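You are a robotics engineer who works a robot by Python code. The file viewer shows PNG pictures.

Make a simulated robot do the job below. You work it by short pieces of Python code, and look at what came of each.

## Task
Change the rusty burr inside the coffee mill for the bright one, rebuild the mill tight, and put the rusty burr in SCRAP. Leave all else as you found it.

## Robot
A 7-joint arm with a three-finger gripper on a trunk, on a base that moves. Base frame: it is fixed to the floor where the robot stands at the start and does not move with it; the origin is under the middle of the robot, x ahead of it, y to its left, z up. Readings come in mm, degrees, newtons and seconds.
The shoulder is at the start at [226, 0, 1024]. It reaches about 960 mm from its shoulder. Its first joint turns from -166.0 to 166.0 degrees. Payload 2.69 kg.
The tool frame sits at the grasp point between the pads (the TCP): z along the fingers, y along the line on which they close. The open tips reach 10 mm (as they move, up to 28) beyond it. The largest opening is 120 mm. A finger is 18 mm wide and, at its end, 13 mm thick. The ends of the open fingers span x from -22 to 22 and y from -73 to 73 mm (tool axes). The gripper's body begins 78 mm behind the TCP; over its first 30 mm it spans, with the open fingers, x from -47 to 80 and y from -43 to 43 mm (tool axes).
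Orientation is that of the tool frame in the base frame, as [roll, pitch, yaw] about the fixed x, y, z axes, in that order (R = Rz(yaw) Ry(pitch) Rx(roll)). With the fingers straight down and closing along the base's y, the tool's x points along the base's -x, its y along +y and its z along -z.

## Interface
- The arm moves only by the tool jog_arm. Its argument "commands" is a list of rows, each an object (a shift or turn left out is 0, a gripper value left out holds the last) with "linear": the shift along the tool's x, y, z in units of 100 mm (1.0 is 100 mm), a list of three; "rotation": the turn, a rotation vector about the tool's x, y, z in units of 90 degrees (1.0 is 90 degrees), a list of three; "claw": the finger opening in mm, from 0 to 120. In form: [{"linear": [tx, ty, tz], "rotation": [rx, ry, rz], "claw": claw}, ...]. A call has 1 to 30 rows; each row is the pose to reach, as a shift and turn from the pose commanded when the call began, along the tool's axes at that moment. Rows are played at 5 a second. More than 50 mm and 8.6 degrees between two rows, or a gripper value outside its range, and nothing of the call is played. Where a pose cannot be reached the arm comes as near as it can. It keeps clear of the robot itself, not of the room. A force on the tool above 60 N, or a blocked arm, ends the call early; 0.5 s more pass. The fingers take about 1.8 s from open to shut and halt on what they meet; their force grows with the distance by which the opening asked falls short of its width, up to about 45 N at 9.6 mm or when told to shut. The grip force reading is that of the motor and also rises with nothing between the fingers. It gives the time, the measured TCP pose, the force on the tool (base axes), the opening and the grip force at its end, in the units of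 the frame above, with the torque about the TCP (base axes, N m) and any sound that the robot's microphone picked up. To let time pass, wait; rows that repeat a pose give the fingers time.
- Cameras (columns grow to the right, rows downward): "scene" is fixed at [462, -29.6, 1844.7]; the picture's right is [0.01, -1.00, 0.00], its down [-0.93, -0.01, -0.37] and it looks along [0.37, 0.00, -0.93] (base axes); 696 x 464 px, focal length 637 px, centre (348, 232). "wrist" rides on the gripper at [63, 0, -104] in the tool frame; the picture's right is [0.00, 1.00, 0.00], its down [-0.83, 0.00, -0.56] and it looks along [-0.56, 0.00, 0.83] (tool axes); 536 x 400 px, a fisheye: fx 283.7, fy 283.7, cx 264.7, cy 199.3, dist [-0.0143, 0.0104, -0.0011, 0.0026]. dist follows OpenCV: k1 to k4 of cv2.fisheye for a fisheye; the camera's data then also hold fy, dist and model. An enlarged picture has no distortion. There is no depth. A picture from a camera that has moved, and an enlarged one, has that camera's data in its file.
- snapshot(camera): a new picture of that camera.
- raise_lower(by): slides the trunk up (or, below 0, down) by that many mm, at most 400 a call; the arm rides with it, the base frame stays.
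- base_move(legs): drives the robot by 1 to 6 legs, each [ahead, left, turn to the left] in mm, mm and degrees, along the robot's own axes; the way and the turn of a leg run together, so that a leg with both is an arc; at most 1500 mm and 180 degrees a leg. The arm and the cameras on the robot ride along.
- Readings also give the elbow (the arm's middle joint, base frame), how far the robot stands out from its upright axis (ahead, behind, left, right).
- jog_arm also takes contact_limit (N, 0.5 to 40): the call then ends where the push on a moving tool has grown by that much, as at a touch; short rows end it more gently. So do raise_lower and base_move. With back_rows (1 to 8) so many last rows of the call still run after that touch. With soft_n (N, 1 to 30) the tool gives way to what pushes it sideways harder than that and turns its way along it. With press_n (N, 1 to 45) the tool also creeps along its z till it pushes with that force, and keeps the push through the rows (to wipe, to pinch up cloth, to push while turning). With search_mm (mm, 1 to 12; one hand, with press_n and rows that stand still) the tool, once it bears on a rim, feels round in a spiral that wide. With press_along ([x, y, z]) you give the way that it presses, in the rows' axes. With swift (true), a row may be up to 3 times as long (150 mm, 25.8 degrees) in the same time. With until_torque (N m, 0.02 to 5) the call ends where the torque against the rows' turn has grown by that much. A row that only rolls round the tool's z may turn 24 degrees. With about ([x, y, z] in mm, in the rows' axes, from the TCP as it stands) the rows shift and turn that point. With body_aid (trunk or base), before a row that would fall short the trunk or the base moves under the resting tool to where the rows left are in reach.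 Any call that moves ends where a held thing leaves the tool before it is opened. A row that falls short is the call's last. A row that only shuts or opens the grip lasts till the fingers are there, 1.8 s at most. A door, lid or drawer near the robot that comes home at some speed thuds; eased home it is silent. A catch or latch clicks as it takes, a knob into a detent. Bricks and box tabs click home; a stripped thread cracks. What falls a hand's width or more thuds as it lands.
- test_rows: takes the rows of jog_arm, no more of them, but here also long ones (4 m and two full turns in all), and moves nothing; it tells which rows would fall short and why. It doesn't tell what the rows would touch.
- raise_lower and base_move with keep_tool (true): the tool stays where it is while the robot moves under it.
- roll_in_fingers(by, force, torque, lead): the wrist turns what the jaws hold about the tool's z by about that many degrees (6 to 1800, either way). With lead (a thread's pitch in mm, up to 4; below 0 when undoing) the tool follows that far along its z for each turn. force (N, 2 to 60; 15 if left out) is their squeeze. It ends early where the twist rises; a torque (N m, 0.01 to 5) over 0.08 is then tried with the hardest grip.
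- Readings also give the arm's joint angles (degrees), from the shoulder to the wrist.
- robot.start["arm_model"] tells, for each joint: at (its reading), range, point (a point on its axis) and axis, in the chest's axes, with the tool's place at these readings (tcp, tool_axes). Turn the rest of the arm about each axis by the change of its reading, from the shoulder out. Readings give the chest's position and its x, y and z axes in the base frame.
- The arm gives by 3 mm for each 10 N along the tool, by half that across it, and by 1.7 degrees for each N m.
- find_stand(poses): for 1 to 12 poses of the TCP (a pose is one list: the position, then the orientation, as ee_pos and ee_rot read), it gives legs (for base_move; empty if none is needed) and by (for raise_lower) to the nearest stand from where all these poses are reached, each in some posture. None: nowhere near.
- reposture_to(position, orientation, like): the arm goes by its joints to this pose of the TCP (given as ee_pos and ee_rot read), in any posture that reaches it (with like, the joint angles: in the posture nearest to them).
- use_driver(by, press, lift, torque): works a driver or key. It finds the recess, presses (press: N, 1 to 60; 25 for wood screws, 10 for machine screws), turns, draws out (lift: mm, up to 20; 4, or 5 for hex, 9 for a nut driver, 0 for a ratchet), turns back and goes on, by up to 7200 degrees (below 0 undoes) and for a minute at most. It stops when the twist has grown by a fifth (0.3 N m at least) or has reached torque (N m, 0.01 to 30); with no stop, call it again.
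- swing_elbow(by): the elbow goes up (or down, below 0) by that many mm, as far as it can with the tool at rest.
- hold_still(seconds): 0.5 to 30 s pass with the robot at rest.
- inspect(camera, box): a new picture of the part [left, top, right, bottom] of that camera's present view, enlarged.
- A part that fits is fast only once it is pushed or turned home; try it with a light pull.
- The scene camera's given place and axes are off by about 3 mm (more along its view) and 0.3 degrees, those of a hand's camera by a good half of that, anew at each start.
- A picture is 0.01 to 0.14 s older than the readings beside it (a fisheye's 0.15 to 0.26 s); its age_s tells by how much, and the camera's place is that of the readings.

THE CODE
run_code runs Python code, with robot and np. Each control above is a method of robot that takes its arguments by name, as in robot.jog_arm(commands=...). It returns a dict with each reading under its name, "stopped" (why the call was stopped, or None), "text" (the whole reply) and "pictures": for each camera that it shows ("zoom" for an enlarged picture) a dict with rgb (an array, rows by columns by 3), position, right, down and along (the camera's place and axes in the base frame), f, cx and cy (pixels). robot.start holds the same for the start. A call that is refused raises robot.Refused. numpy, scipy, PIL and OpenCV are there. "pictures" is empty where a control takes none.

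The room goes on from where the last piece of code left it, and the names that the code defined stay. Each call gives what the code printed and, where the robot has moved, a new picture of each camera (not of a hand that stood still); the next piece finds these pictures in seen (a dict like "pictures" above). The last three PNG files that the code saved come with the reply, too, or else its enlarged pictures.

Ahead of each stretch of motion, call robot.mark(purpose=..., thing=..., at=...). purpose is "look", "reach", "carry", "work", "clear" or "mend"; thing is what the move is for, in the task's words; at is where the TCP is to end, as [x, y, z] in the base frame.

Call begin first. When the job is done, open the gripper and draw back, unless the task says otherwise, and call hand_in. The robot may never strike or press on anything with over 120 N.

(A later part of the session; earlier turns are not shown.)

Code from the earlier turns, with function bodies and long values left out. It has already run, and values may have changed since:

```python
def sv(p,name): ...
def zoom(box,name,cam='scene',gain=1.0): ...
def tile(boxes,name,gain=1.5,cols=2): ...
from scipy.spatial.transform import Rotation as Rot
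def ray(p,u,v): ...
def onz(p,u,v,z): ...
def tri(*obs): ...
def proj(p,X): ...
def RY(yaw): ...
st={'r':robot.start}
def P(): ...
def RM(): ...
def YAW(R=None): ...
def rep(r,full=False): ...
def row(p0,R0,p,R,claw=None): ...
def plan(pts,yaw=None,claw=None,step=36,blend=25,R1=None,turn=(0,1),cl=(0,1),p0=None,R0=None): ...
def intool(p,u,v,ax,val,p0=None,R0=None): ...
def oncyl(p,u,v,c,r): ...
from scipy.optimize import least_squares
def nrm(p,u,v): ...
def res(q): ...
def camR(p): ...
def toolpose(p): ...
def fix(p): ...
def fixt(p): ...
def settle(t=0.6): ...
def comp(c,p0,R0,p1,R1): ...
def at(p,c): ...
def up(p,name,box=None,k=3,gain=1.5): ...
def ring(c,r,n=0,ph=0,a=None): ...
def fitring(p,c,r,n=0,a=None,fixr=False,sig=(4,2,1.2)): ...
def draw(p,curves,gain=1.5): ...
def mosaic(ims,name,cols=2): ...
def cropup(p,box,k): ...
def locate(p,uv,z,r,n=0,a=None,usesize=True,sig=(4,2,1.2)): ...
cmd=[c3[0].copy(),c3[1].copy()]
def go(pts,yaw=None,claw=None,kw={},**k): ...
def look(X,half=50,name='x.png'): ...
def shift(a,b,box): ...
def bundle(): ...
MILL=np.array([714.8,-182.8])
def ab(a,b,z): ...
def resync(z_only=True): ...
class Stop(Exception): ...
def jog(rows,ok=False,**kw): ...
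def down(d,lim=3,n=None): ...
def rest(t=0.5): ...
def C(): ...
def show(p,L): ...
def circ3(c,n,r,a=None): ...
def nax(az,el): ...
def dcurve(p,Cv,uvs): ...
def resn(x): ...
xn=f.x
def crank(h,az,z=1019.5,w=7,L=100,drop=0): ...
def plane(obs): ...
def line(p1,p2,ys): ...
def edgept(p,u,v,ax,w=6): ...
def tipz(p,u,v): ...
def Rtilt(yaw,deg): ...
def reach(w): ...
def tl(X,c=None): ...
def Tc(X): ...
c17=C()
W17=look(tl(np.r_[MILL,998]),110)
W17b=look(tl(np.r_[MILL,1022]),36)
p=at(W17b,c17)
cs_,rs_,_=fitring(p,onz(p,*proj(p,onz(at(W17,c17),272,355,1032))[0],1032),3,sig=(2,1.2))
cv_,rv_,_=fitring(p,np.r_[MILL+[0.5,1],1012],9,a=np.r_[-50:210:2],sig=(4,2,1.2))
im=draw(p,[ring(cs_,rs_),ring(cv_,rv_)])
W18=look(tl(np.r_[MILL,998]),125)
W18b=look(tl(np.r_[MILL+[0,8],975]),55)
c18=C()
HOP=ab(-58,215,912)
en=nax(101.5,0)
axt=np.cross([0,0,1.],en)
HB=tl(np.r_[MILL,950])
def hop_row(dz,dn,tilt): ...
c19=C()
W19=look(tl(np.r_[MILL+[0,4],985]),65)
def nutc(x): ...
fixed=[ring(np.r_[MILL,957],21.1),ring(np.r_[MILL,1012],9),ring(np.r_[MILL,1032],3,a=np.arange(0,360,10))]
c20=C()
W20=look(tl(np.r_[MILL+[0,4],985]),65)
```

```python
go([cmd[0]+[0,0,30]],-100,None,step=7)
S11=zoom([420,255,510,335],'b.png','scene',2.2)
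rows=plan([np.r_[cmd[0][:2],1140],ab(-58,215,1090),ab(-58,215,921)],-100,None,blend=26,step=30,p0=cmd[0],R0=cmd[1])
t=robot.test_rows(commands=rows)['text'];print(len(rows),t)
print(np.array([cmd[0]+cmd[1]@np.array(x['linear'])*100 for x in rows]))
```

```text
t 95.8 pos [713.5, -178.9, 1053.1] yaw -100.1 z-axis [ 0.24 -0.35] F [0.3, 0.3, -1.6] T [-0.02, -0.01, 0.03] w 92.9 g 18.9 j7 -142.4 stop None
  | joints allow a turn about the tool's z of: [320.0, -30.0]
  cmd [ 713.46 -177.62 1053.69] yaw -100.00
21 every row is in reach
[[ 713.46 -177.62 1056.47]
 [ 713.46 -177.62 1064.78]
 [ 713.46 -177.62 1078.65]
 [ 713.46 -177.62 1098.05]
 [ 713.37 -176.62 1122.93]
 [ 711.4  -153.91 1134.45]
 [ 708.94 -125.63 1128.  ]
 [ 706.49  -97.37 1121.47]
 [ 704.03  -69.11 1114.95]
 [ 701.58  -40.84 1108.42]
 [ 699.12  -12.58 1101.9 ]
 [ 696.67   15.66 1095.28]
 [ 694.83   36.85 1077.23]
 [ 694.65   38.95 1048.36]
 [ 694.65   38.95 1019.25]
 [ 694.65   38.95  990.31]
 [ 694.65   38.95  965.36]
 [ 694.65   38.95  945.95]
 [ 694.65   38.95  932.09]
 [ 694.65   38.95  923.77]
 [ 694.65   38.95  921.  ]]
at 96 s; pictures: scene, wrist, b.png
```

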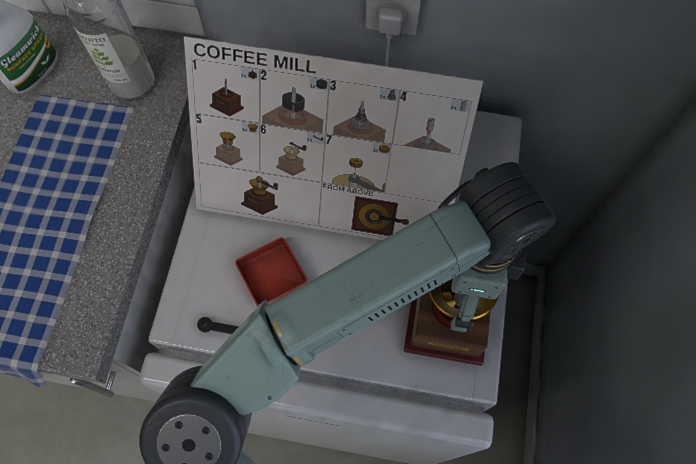

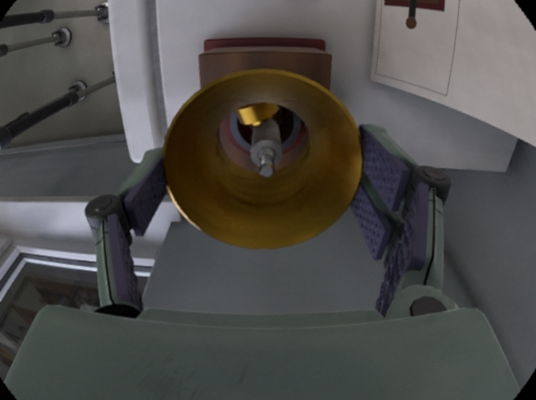

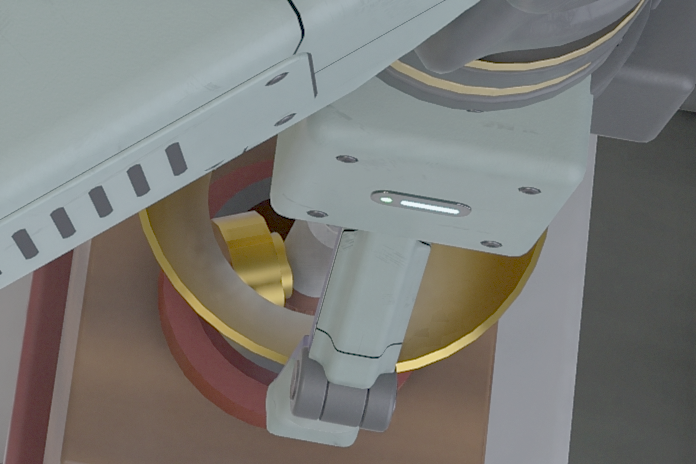

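```python
jog(rows)
down(18,2.5,10)
W21=look([0,0,20],125,'a.png')
S12=zoom([420,255,510,335],'b.png','scene',2.2)
```

```text
t 100.3 pos [695.0, 39.3, 918.7] yaw -100.0 z-axis [ 0.49 -0.09] F [0.2, 0.6, -0.8] T [0.04, 0.02, 0.02] w 92.9 g 19.0 j7 -128.7 stop None
  | joints allow a turn about the tool's z of: [300.0, -50.0]
  cmd [694.65  38.95 921.  ] yaw -100.00
t 102.4 pos [695.6, 38.3, 907.7] yaw -100.0 z-axis [ 0.59 -0.1 ] F [0.0, 0.3, -0.4] T [-0.03, -0.01, 0.03] w 92.9 g 19.0 j7 -129.1 stop stopped in row 8: the force on the tool changed by as much as was asked; the commanded pose now lies on the row's line, as far along as the tool got
  | joints allow a turn about the tool's z of: [300.0, -50.0]
  | stopped in row 8: the force on the tool changed by as much as was asked; the commanded pose now lies on the row's line, as far along as the tool got
  (cmd not updated)
  resync [695.97  37.93 907.47] -> [694.65  38.95 907.47]
at 102 s; pictures: scene, wrist, a.png, b.png
```

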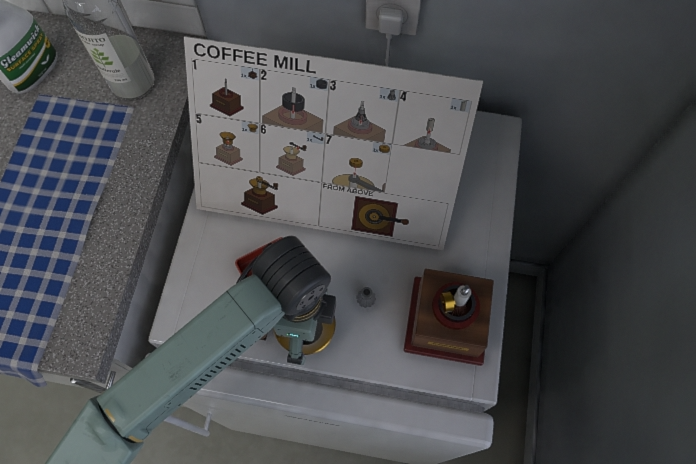

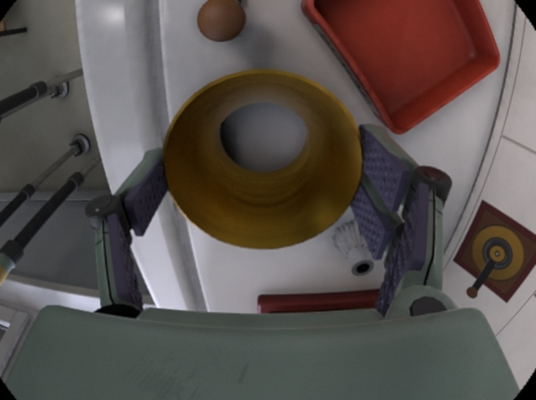

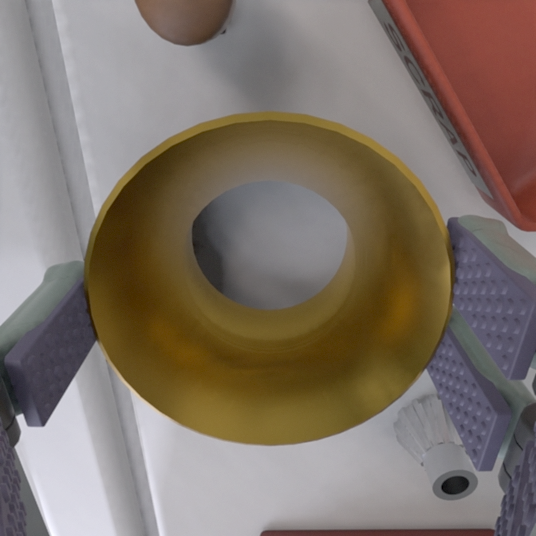

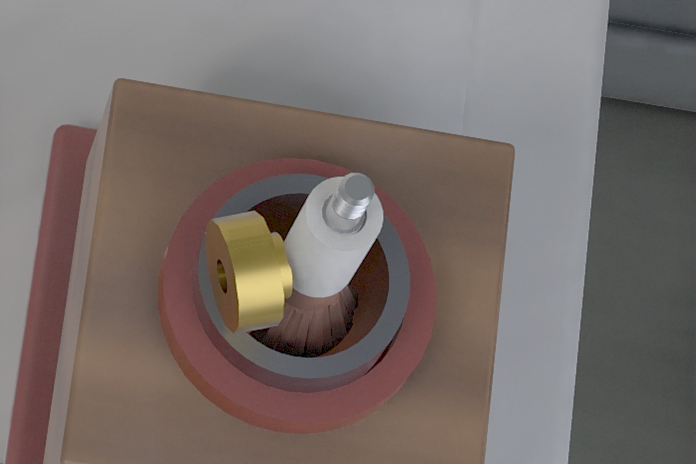

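```python
cHOP=C()
S12z=zoom([432,284,477,319],'y.png','scene',2.0);F12=fix(S12)
c20b=(c20[0]+np.array([0.3,-1.0,0]),c20[1]);A20=at(W20,c20b)
def resn(x):
    c=x[:3];n=nax(*x[3:]);T=circ3(c+5.5*n,n,13.8);B=circ3(c-5.5*n,n,13.8)
    return np.r_[dcurve(A20,T,[(128,174),(150,179),(178,175),(222,162),(265,140),(297,116)]),proj(A20,c+5.5*n)[0]-(213,131),
      dcurve(A20,B,[(160,243),(180,250),(215,247),(290,213),(328,178)]),proj(F12,c+5.5*n)[0]-(222,275),
      dcurve(F12,T,[(212,220),(224,237),(233,266),(239,300),(239,325),(206,250),(213,295)]),dcurve(F12,B,[(257,212),(271,235),(281,268),(284,295),(284,318)])]
f=least_squares(resn,xn,diff_step=1e-5);xn2=f.x;print(xn2,f.fun.round(1),np.linalg.norm(xn2[:2]-MILL))
Rn=Rtilt(xn2[3]-180,-42);print(Rn)
Gn=xn2[:3]-Rn[:,2]*(27.9-6.5);print(Gn)
robot.mark(purpose='clear',thing='hopper of the coffee mill',at=(cmd[0]+[0,0,40]).tolist())
jog([{'claw':108}])
rows=plan([cmd[0]+[0,0,90],Gn-Rn[:,2]*90,Gn-Rn[:,2]*32],None,44,R1=Rn,blend=40,step=35,turn=(0.2,0.85),cl=(0.2,0.7),p0=cmd[0],R0=cmd[1])
t=robot.test_rows(commands=rows+[row(cmd[0],cmd[1],Gn,Rn)])['text'];print(len(rows),t)
assert 'every row' in t
robot.mark(purpose='mend',thing='nut of the coffee mill',at=Gn.tolist())
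jog(rows);rest();c22=C()
W22=look(tl(np.r_[MILL+[0,10],990]),95)
fixed=[ring(np.r_[MILL,957],26.2),ring(np.r_[MILL,1012],9),ring(np.r_[MILL,1032],3,a=np.arange(0,360,10))]
W22b=look(tl(xn2[:3]),50,'b.png')
mosaic([draw(at(W22,c22),nutc(xn2)+fixed,1.6),draw(at(W22b,c22),nutc(xn2)+fixed,1.6),draw(fix(S12z),nutc(xn2)+fixed,2)],'a.png')
```

```text
[ 711.1  -165.01  973.39  100.17    2.79] [-0.4  0.4  0.2  1.2  0.9  1.9 -0.7 -1.4 -0.7  0.9  1.5 -1.2  0.9  1.5 -0.8 -0.8 -3.7 -2.8 -1.   1.   1.4  1.3 -0.6 -2.8 -0.9 -0.5  1.7] 18.172989322670897
[[-0.13  0.98  0.12]
 [ 0.73  0.18 -0.66]
 [-0.67  0.   -0.74]]
[ 708.57 -150.91  989.29]
t 103.2 pos [695.6, 38.3, 907.7] yaw -100.0 z-axis [ 0.59 -0.1 ] F [-0.1, 0.2, 0.4] T [-0.01, 0.0, 0.02] w 107.9 g 0.1 j7 -129.1 stop None
  | mean force: [0.27, 0.0, 0.15]
  | joints allow a turn about the tool's z of: [300.0, -50.0]
  cmd [694.65  38.95 907.47] yaw -100.00
12 every row is in reach
t 106.1 pos [704.5, -129.6, 1014.3] yaw -80.5 z-axis [  7.17 -37.97] F [-0.3, -0.2, -0.5] T [0.03, -0.04, 0.02] w 43.7 g 0.0 j7 -154.7 stop None
  | joints allow a turn about the tool's z of: [330.0, -40.0]
  cmd [ 704.79 -129.84 1013.07] yaw -79.83
t 106.6 pos [704.7, -130.0, 1014.0] yaw -80.6 z-axis [  7.09 -37.91] F [0.3, 0.5, 1.0] T [0.0, 0.04, 0.0] w 43.7 g 0.0 j7 -154.7 stop None
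  | mean force: [0.13, 0.05, 0.33]
at 107 s; pictures: scene, wrist, x.png, b.png, a.png
```

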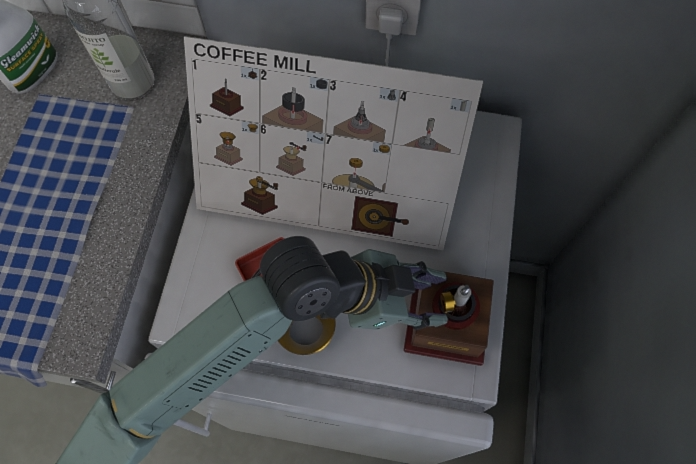

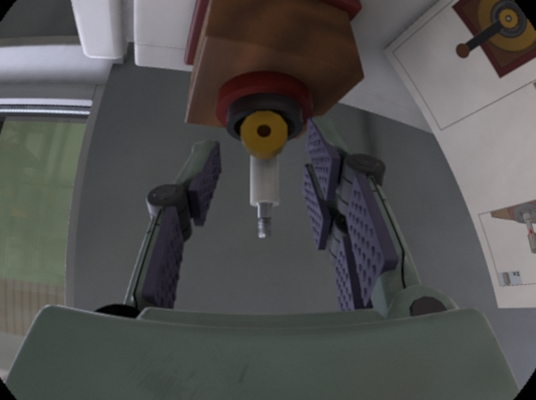

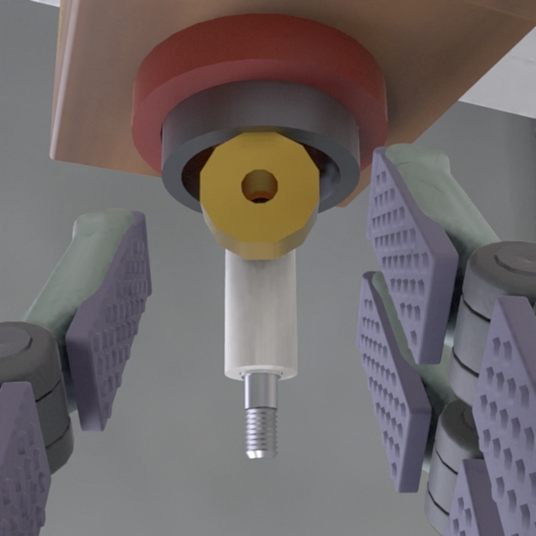

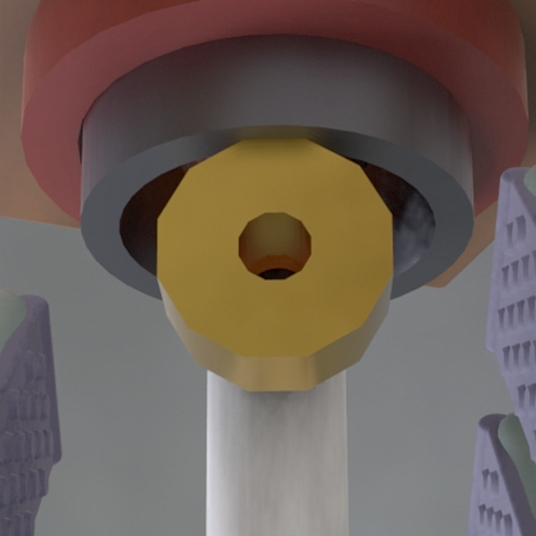

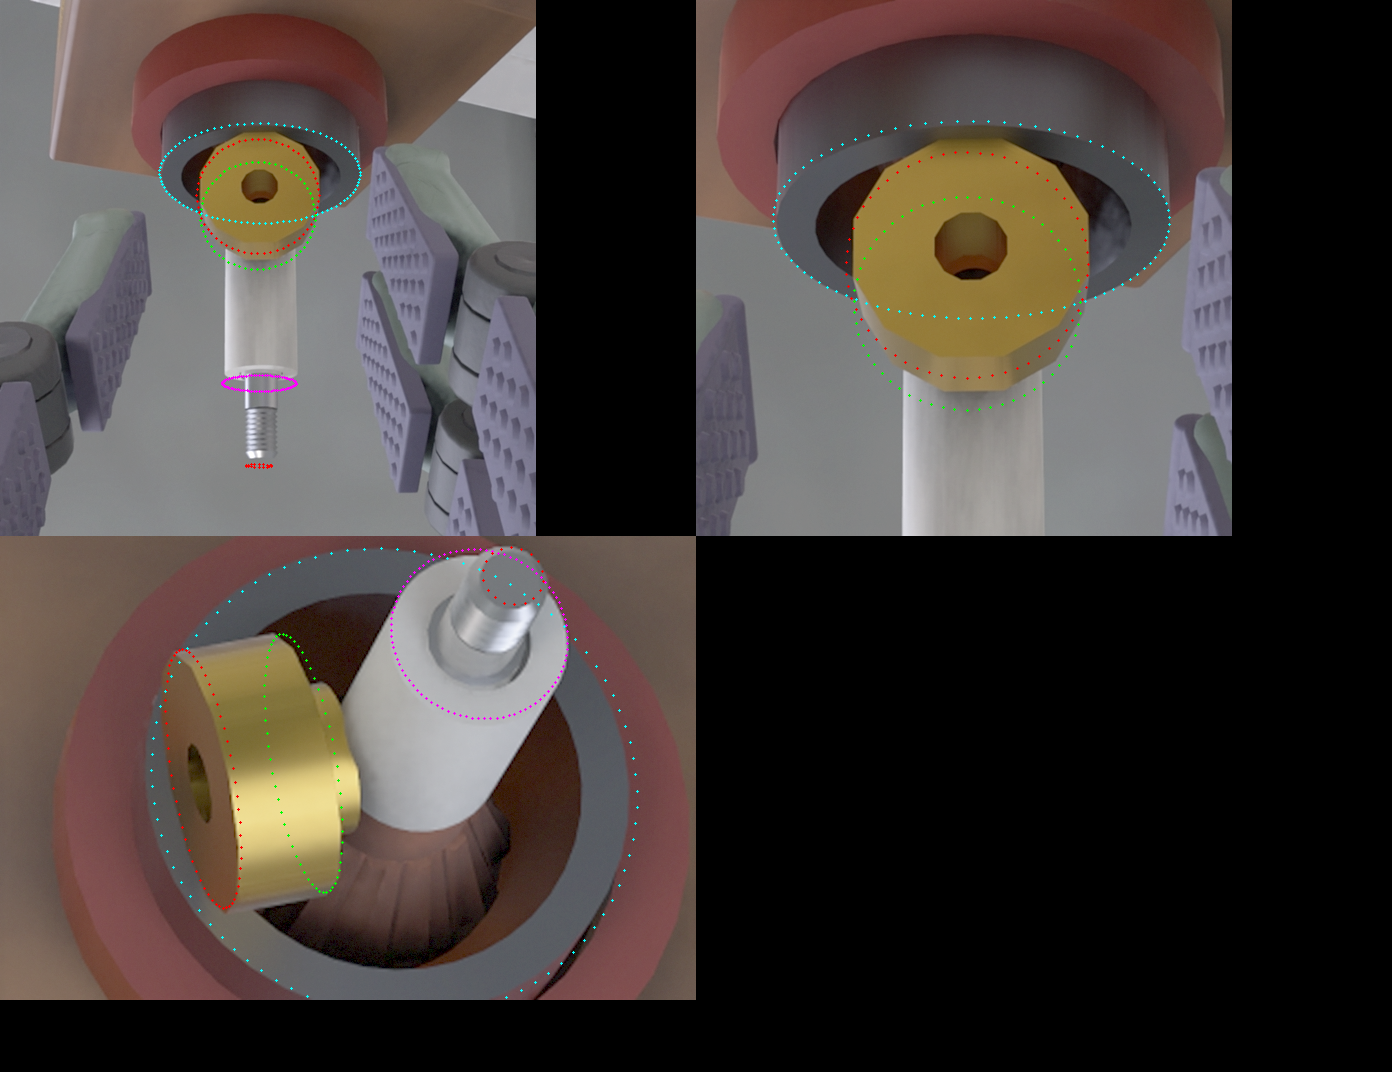

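```python
cmd[0]+=np.array([0,0,2.2])-cmd[1][:,1]*0.45;c22=C()
W22c=look(tl(np.r_[MILL,1020]),30,'c.png');print(proj(at(W22c,c22),[np.r_[MILL,z] for z in (1012,1020,1032)]))
Gn=xn2[:3]-Rn[:,2]*(27.9-6.0)
go([Gn],None,40,R1=Rn,step=9,kw={'contact_limit':4});rest();c23=C()
W23=look(tl(xn2[:3]),55)
S13=zoom([432,284,477,319],'y.png','scene',2.0)
mosaic([draw(at(W23,c23),nutc(xn2),1.6),draw(S13,[],2)],'a.png')
```

```text
[[273.13 178.66]
 [272.89 268.66]
 [272.53 407.56]]
t 108.5 pos [709.8, -151.8, 989.1] yaw -80.3 z-axis [  7.09 -37.91] F [-0.2, -0.2, 1.0] T [0.01, 0.0, 0.03] w 40.6 g 0.0 j7 -156.1 stop None
  | joints allow a turn about the tool's z of: [330.0, -40.0]
  cmd [ 708.51 -150.58  989.66] yaw -79.83
t 109.0 pos [709.8, -151.9, 989.0] yaw -80.3 z-axis [  7.09 -37.91] F [0.4, 0.5, 0.5] T [0.01, -0.03, 0.0] w 40.6 g 0.0 j7 -156.2 stop None
  | mean force: [0.05, 0.14, -0.18]
at 109 s; pictures: scene, wrist, x.png, y.png, a.png
```

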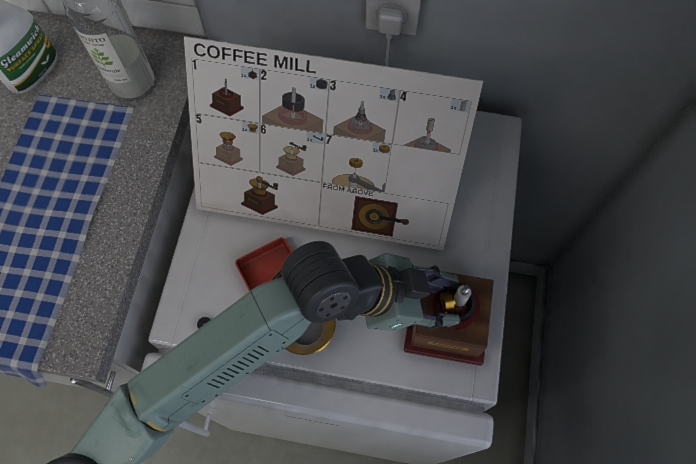

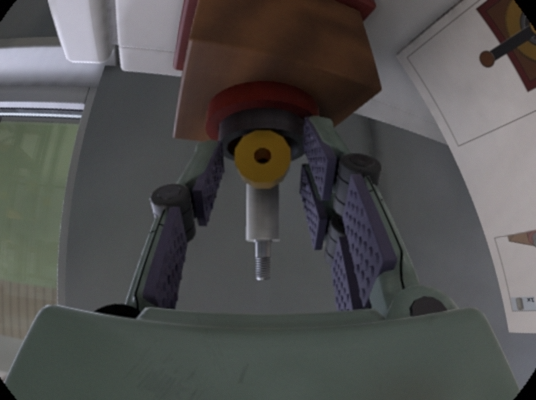

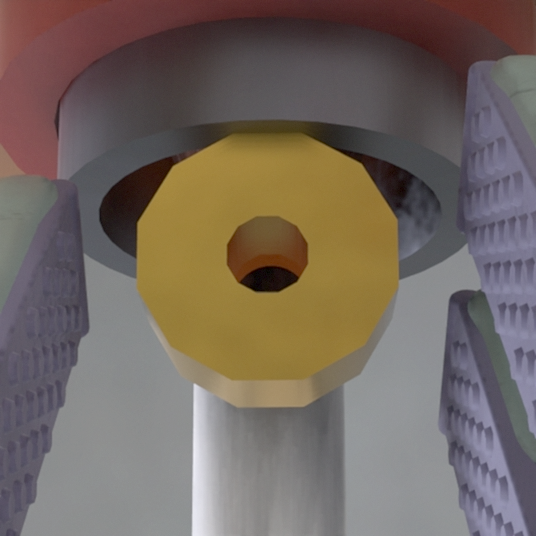

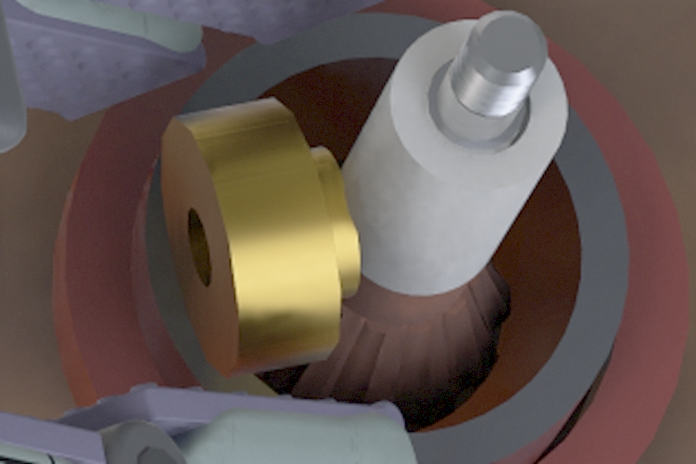

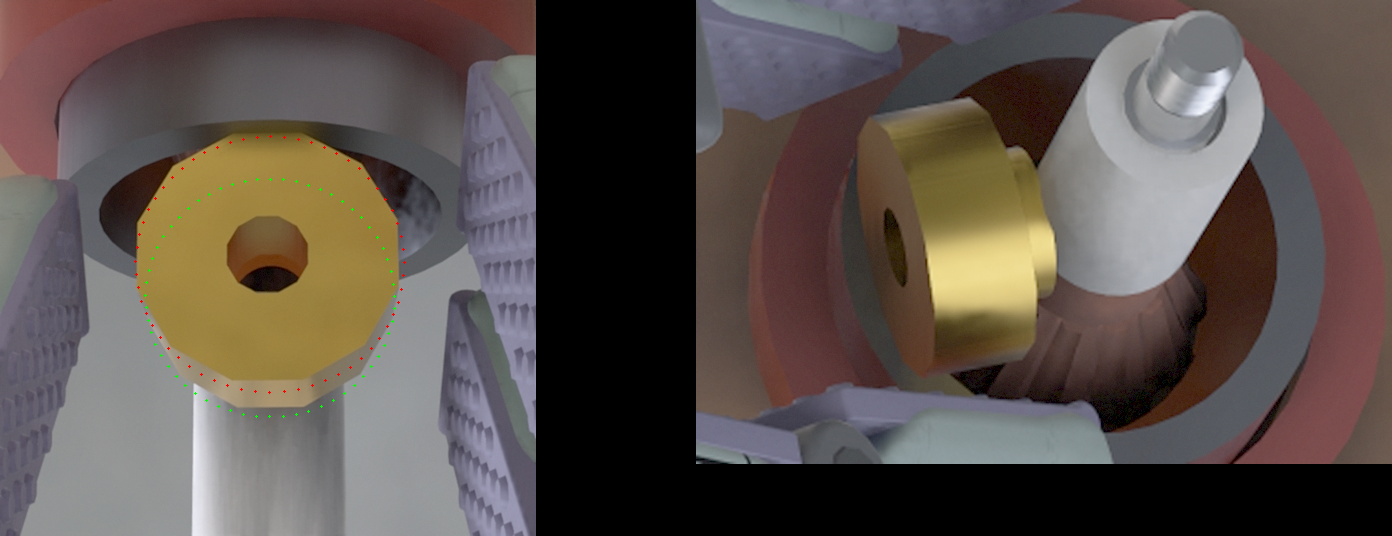

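```python
jog([{'linear':[0.005,-0.002,0.005],'claw':w} for w in (34,30,26,21.5)]);rest()
assert 24<st['r']['width']<29
W24=look([0,0,22],55)
jog([{'linear':[0,0,-d/100]} for d in (1.5,4,8,12)]);rest()
W25=look([0,0,22],55)
S14=zoom([425,279,477,319],'y.png','scene',2.0)
mosaic([draw(W24,[],1.6),draw(W25,[],1.6),draw(S14,[],2),draw(W22c,[],1.3)],'a.png')
```

```text
t 110.4 pos [709.3, -150.9, 988.3] yaw -80.3 z-axis [  7.09 -37.91] F [0.0, 0.0, 0.1] T [0.01, 0.02, 0.03] w 27.2 g 24.4 j7 -156.1 stop None
  | mean force: [-0.36, -0.23, -0.05]
  | joints allow a turn about the tool's z of: [330.0, -40.0]
  cmd [ 708.31 -150.58  988.95] yaw -79.83
t 110.9 pos [709.3, -150.9, 988.3] yaw -80.3 z-axis [  7.09 -37.91] F [0.1, 0.7, 0.5] T [0.03, -0.01, -0.02] w 27.2 g 24.1 j7 -156.1 stop None
  | mean force: [-0.24, -0.07, 0.11]
t 112.1 pos [708.8, -143.4, 997.2] yaw -80.3 z-axis [  7.08 -37.84] F [-0.9, 0.3, -0.7] T [0.0, 0.04, 0.02] w 27.2 g 23.7 j7 -155.6 stop None
  | joints allow a turn about the tool's z of: [330.0, -40.0]
  cmd [ 706.89 -142.68  997.87] yaw -79.83
t 112.6 pos [708.9, -143.5, 997.1] yaw -80.3 z-axis [  7.09 -37.91] F [0.7, -0.4, -0.4] T [0.02, -0.01, 0.0] w 27.2 g 23.6 j7 -155.6 stop None
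  | mean force: [0.29, -0.18, -0.2]
at 113 s; pictures: scene, wrist, x.png, y.png, a.png
```

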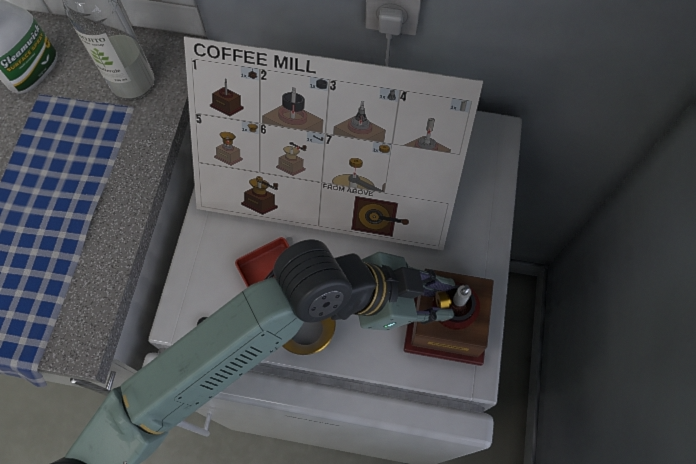

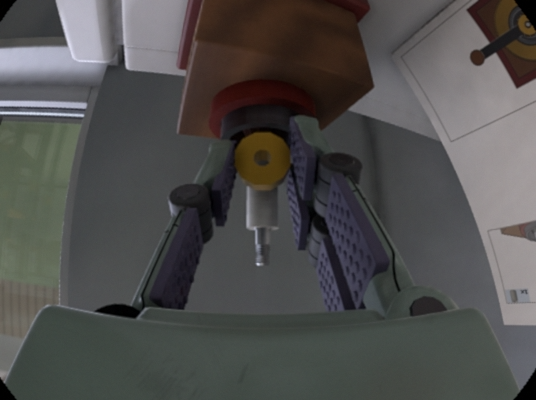

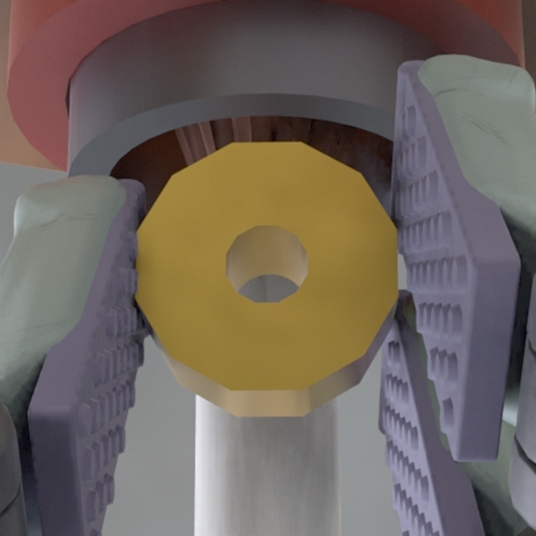

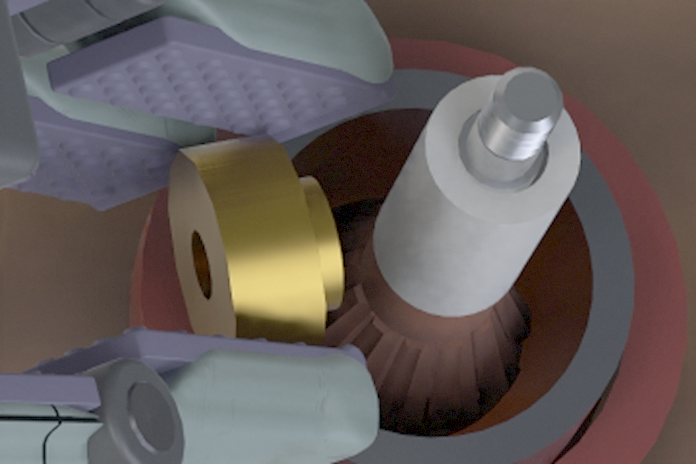

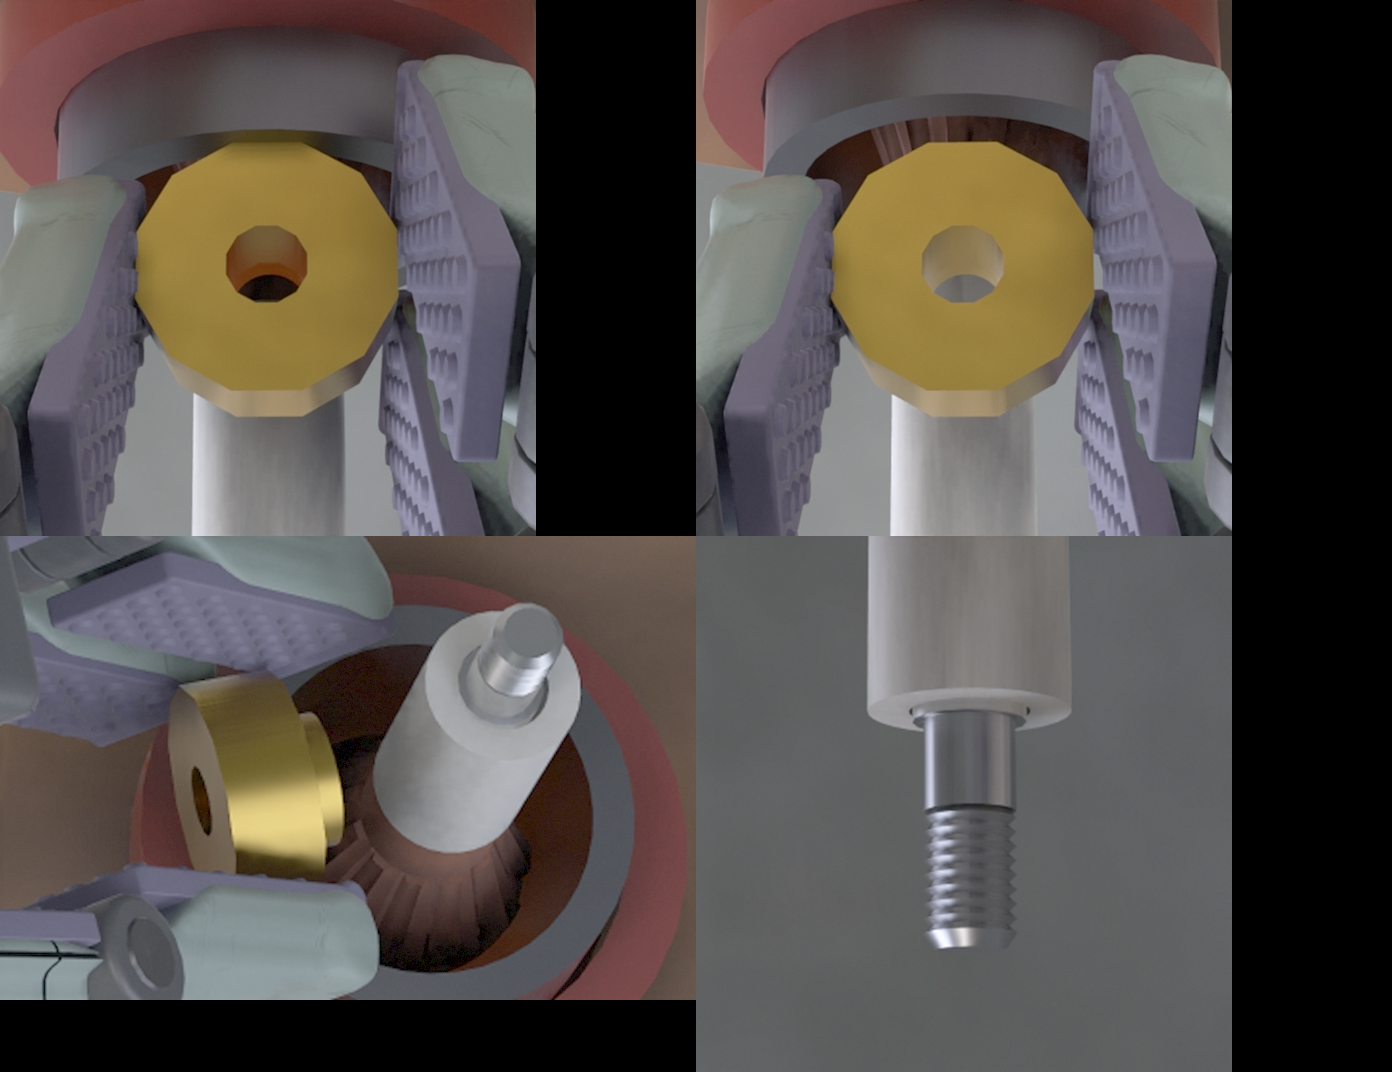

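```python
Rp=Rtilt(-100,10)
Tp=ab(-62,125,849.7+12.3+8)-Rp[:,2]*21.5
robot.mark(purpose='carry',thing='nut of the coffee mill',at=(Tp-[0,0,8]).tolist())
rows=plan([cmd[0]-cmd[1][:,2]*35,np.r_[Tp[:2],1010],Tp],None,None,R1=Rp,blend=30,step=22,turn=(0.12,0.85),p0=cmd[0],R0=cmd[1])
t=robot.test_rows(commands=rows)['text'];print(len(rows),t);assert 'every row' in t
jog(rows)
def down(d,lim=3,n=None):
    n=n or int(np.ceil(d/2.0));v=cmd[1].T@np.array([0,0,-1.])
    r=jog([{'linear':(v*d*(i+1)/n/100).tolist()} for i in range(n)],ok=True,contact_limit=lim)
    if r['stopped']: resync()
    return r
down(14,2.0,10)
W26=look([0,0,22],75,'a.png')
```

```text
14 every row is in reach
t 115.7 pos [675.4, -54.7, 890.2] yaw -99.9 z-axis [2.05 9.44] F [1.1, 0.7, -1.1] T [0.03, -0.01, -0.02] w 27.2 g 24.0 j7 -145.7 stop None
  | joints allow a turn about the tool's z of: [320.0, -30.0]
  cmd [674.58 -52.69 891.17] yaw -100.00
t 117.6 pos [675.9, -53.4, 884.7] yaw -99.9 z-axis [2.05 9.44] F [-0.1, 0.1, 0.9] T [0.01, 0.01, -0.04] w 27.2 g 24.1 j7 -145.9 stop stopped in row 7: the force on the tool changed by as much as was asked; the commanded pose now lies on the row's line, as far along as the tool got
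  | joints allow a turn about the tool's z of: [320.0, -30.0]
  | stopped in row 7: the force on the tool changed by as much as was asked; the commanded pose now lies on the row's line, as far along as the tool got
  (cmd not updated)
  resync [675.69 -53.44 884.1 ] -> [674.58 -52.69 884.1 ]
at 118 s; pictures: scene, wrist, a.png
```

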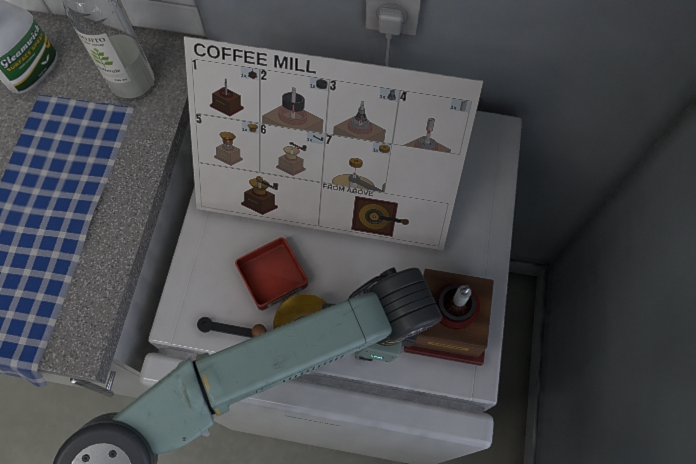

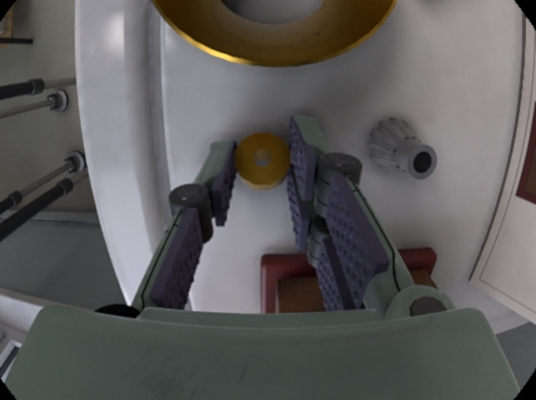

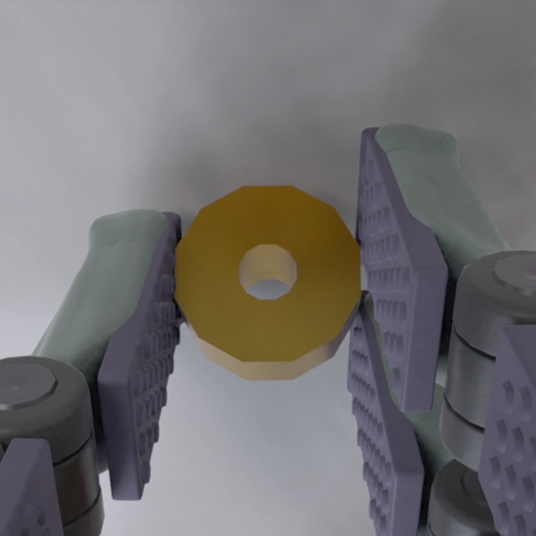

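```python
robot.mark(purpose='clear',thing='nut of the coffee mill',at=(cmd[0]+[0,0,40]).tolist())
jog([{'claw':w} for w in (26,30,34,38)]);rest();c27=C()
W27=look([-6,0,22],60)
p=at(W27,c27);cn,rn_,ph=fitring(p,ab(-62,118,863.7),14,12,a=np.r_[10:150:2,190:330:2],sig=(8,4,2,1.2));print(cn,rn_,ph%30)
mosaic([draw(p,[ring(cn,rn_,12,ph)])],'a.png')
```

```text
t 118.7 pos [675.9, -53.4, 884.7] yaw -99.9 z-axis [2.05 9.44] F [0.1, 0.5, 0.1] T [-0.03, 0.02, -0.01] w 37.3 g 0.0 j7 -145.9 stop None
  | mean force: [-0.2, -0.2, 0.06]
  | joints allow a turn about the tool's z of: [320.0, -30.0]
  cmd [674.58 -52.69 884.1 ] yaw -100.00
t 119.2 pos [675.9, -53.4, 884.7] yaw -99.9 z-axis [2.05 9.44] F [0.0, 0.0, -0.7] T [0.03, 0.01, -0.02] w 37.3 g 0.2 j7 -145.9 stop None
  | mean force: [0.16, -0.22, -0.09]
[673.65 -56.31 863.7 ] 14.016013139658778 3.664534751622888
at 119 s; pictures: scene, wrist, x.png, a.png
```

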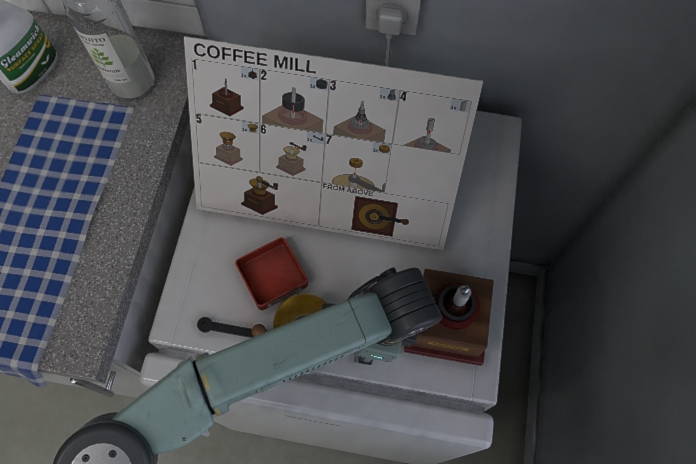

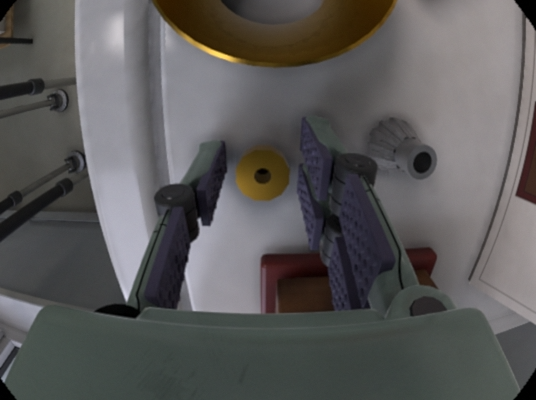

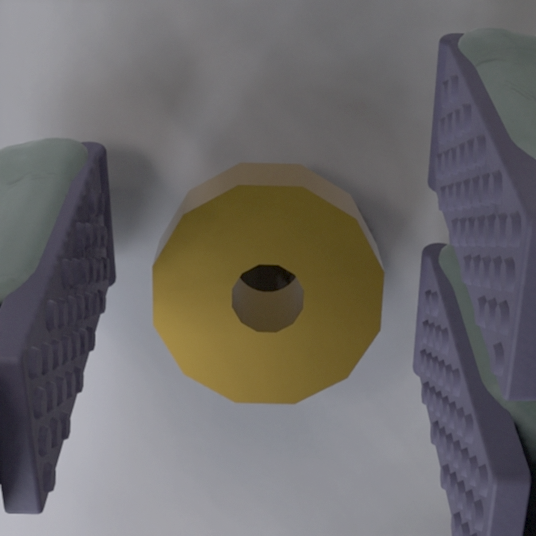

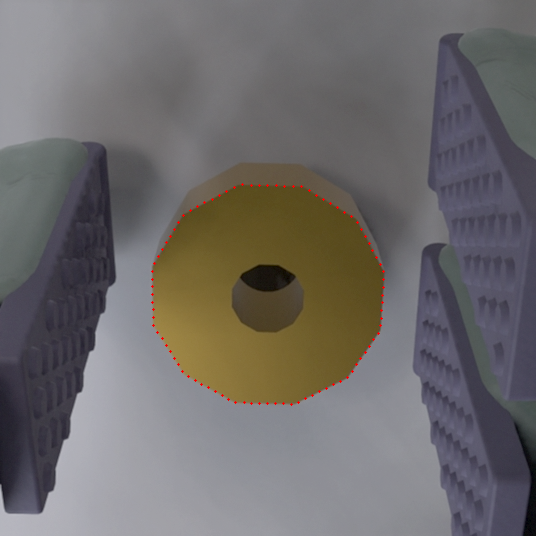

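```python
NUTP=cn.copy()
W27b=look(tl([750.6,-54,868]),48,'b.png')
robot.mark(purpose='reach',thing='sleeve of the coffee mill',at=[*MILL,1017])
go([cmd[0]+[0,0,175],np.r_[MILL,1066],np.r_[MILL,1043]],-100,36,blend=60,step=38,turn=(0.1,0.6),cl=(0.3,0.6));rest();c28=C()
def anchor(name='a.png',sleeve=True):
    w=look(tl(np.r_[MILL,1022]),36);p=at(w,C());cs=[]
    if sleeve:
        cv,rv,_=fitring(p,np.r_[MILL,1011.6],9,a=np.r_[-50:210:2],sig=(12,6,3,1.2));print('sleeve',cv-np.r_[MILL,0],rv);cs.append(ring(cv,rv));g=np.r_[cv[:2],1032]
    else: g=np.r_[MILL,1032]
    c_,r_,_=fitring(p,g,3,sig=(3,2,1.2));print('shaft',c_-np.r_[MILL,0],r_);cs.append(ring(c_,r_))
    w2=look(tl(np.r_[MILL,959]),55);p2=at(w2,C())
    c2,r2,_=fitring(p2,np.r_[MILL,959],21.1,a=np.r_[-60:220:2],sig=(6,3,1.2));print('ring',c2-np.r_[MILL,0],r2)
    c3_,r3,_=fitring(p2,np.r_[MILL,944.5],35,a=np.r_[-60:0:2,160:220:2],sig=(6,3,1.2));print('seat',c3_-np.r_[MILL,0],r3)
    mosaic([draw(p,cs),draw(p2,[ring(c2,r2),ring(c3_,r3)],1.8)],name);return c_-np.r_[MILL,0],w,w2
d,W28,W28b=anchor()
```

```text
t 121.8 pos [713.7, -182.5, 1042.9] yaw -100.0 z-axis [0.41 0.03] F [0.1, 0.3, -0.1] T [-0.01, -0.01, -0.01] w 37.3 g 0.1 j7 -142.7 stop None
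  | joints allow a turn about the tool's z of: [320.0, -30.0]
  cmd [ 714.8 -182.8 1043. ] yaw -100.00
t 122.3 pos [713.5, -182.5, 1043.1] yaw -100.0 z-axis [ 0.49 -0.09] F [0.0, 0.5, 0.8] T [-0.03, 0.01, 0.01] w 37.3 g 0.0 j7 -142.6 stop None
  | mean force: [-0.42, 0.07, 0.23]
sleeve [   0.23    0.27 1011.6 ] 8.870626852147138
shaft [   0.25    0.45 1032.  ] 2.9462589339877048
ring [ -0.18   1.16 959.  ] 20.707819009892845
seat [ -0.63  -0.53 944.5 ] 33.97813900950938
at 122 s; pictures: scene, wrist, b.png, x.png, a.png
```

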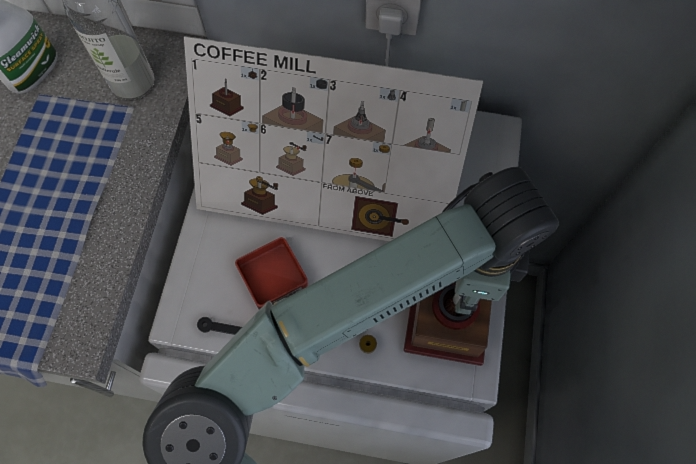

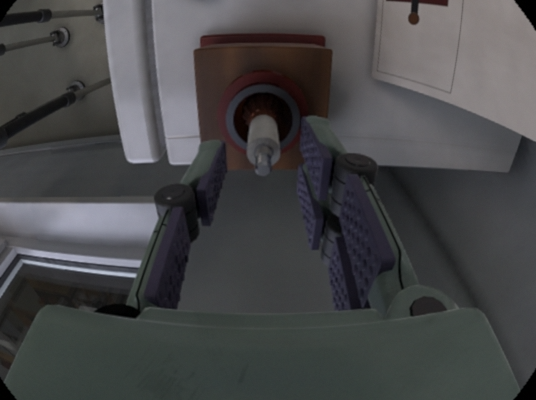

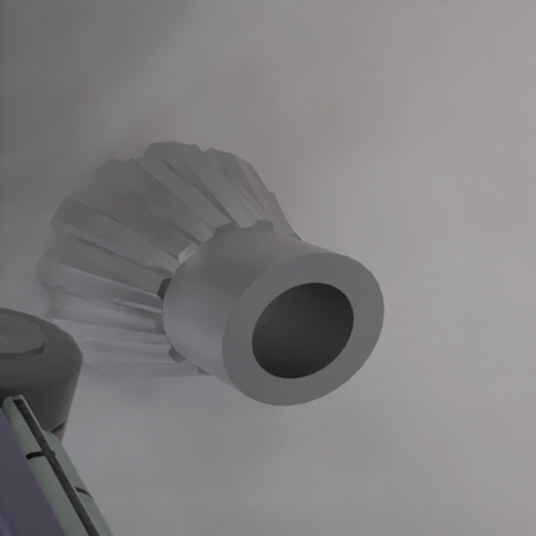

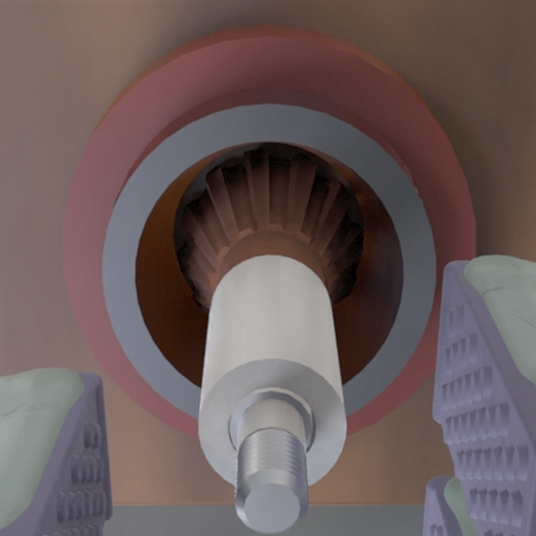

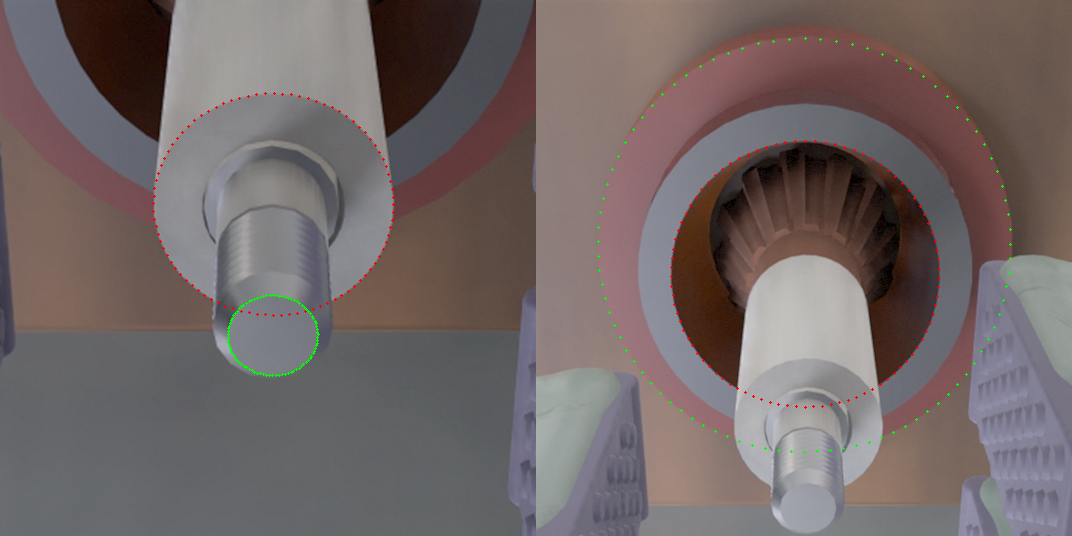

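```python
cmd[1]=Rot.from_euler('y',-0.35,degrees=True).as_matrix()@cmd[1]
cmd[0]-=np.array([0.35,0.3,0])
go([np.r_[MILL,1016]],-100,30,step=12)
jog([{'claw':11}]);rest();cSL=C()
W29=look([0,0,4],50);cS,im=locate(W29,proj(fixt(W29),[0,0,4.4])[0],4.4,8.9,a=np.r_[-110:110:2],sig=(6,3,1.2))
SLV=ab(62,183,892)
robot.mark(purpose='carry',thing='sleeve of the coffee mill',at=SLV.tolist())
go([np.r_[MILL,1026]],-100,None,step=5,kw={'contact_limit':6})
go([np.r_[MILL,1088]],-100,None,step=14);rest();c30=C()
W30=look([0,0,4],50);cS2,im2=locate(W30,proj(fixt(W30),[0,0,4.4])[0],4.4,8.9,a=np.r_[-110:110:2],sig=(6,3,1.2))
W30b=look([0,0,50],60,'b.png')
mosaic([im,im2],'a.png')
```

```text
t 123.5 pos [715.8, -182.8, 1016.1] yaw -100.0 z-axis [-0.02 -0.1 ] F [-1.1, -0.3, -0.6] T [-0.01, -0.01, 0.04] w 31.8 g 0.1 j7 -143.6 stop None
  | joints allow a turn about the tool's z of: [320.0, -30.0]
  cmd [ 714.8 -182.8 1016. ] yaw -100.00
t 124.2 pos [715.6, -182.5, 1015.8] yaw -100.0 z-axis [-0.12 -0.08] F [-1.2, 0.2, -0.2] T [0.03, 0.0, -0.01] w 16.4 g 18.4 j7 -143.6 stop None
  | mean force: [-0.64, 0.44, -0.23]
  | joints allow a turn about the tool's z of: [320.0, -30.0]
  cmd [ 714.8 -182.8 1016. ] yaw -100.00
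t 124.7 pos [715.6, -182.5, 1015.8] yaw -100.0 z-axis [-0.12 -0.08] F [-2.2, 1.2, -1.4] T [0.01, 0.03, -0.03] w 16.4 g 18.7 j7 -143.6 stop None
  | mean force: [-1.81, 0.96, 0.2]
  in tool [0.03 0.14 4.4 ] r 9.01 -> by size [0.8  0.14 3.05] phase 0.0
t 125.5 pos [713.4, -182.1, 1026.5] yaw -100.0 z-axis [-0.02 -0.1 ] F [-0.7, 0.7, 0.5] T [0.0, 0.01, 0.03] w 16.4 g 18.4 j7 -143.3 stop None
  | joints allow a turn about the tool's z of: [320.0, -30.0]
  cmd [ 714.8 -182.8 1026. ] yaw -100.00
t 127.1 pos [714.1, -183.0, 1088.1] yaw -100.0 z-axis [-0.02 -0.1 ] F [-0.3, 0.0, 0.3] T [-0.03, 0.03, -0.02] w 16.4 g 18.6 j7 -140.4 stop None
  | joints allow a turn about the tool's z of: [310.0, -30.0]
  cmd [ 714.8 -182.8 1088. ] yaw -100.00
t 127.6 pos [714.2, -182.9, 1088.0] yaw -100.0 z-axis [-0.02 -0.1 ] F [0.0, 0.2, -0.3] T [-0.04, 0.02, -0.02] w 16.4 g 18.0 j7 -140.5 stop None
  | mean force: [0.26, 0.04, -0.18]
  in tool [0.23 0.35 4.4 ] r 8.82 -> by size [-0.34  0.35  5.42] phase 0.0
at 128 s; pictures: scene, wrist, x.png, b.png, a.png
```

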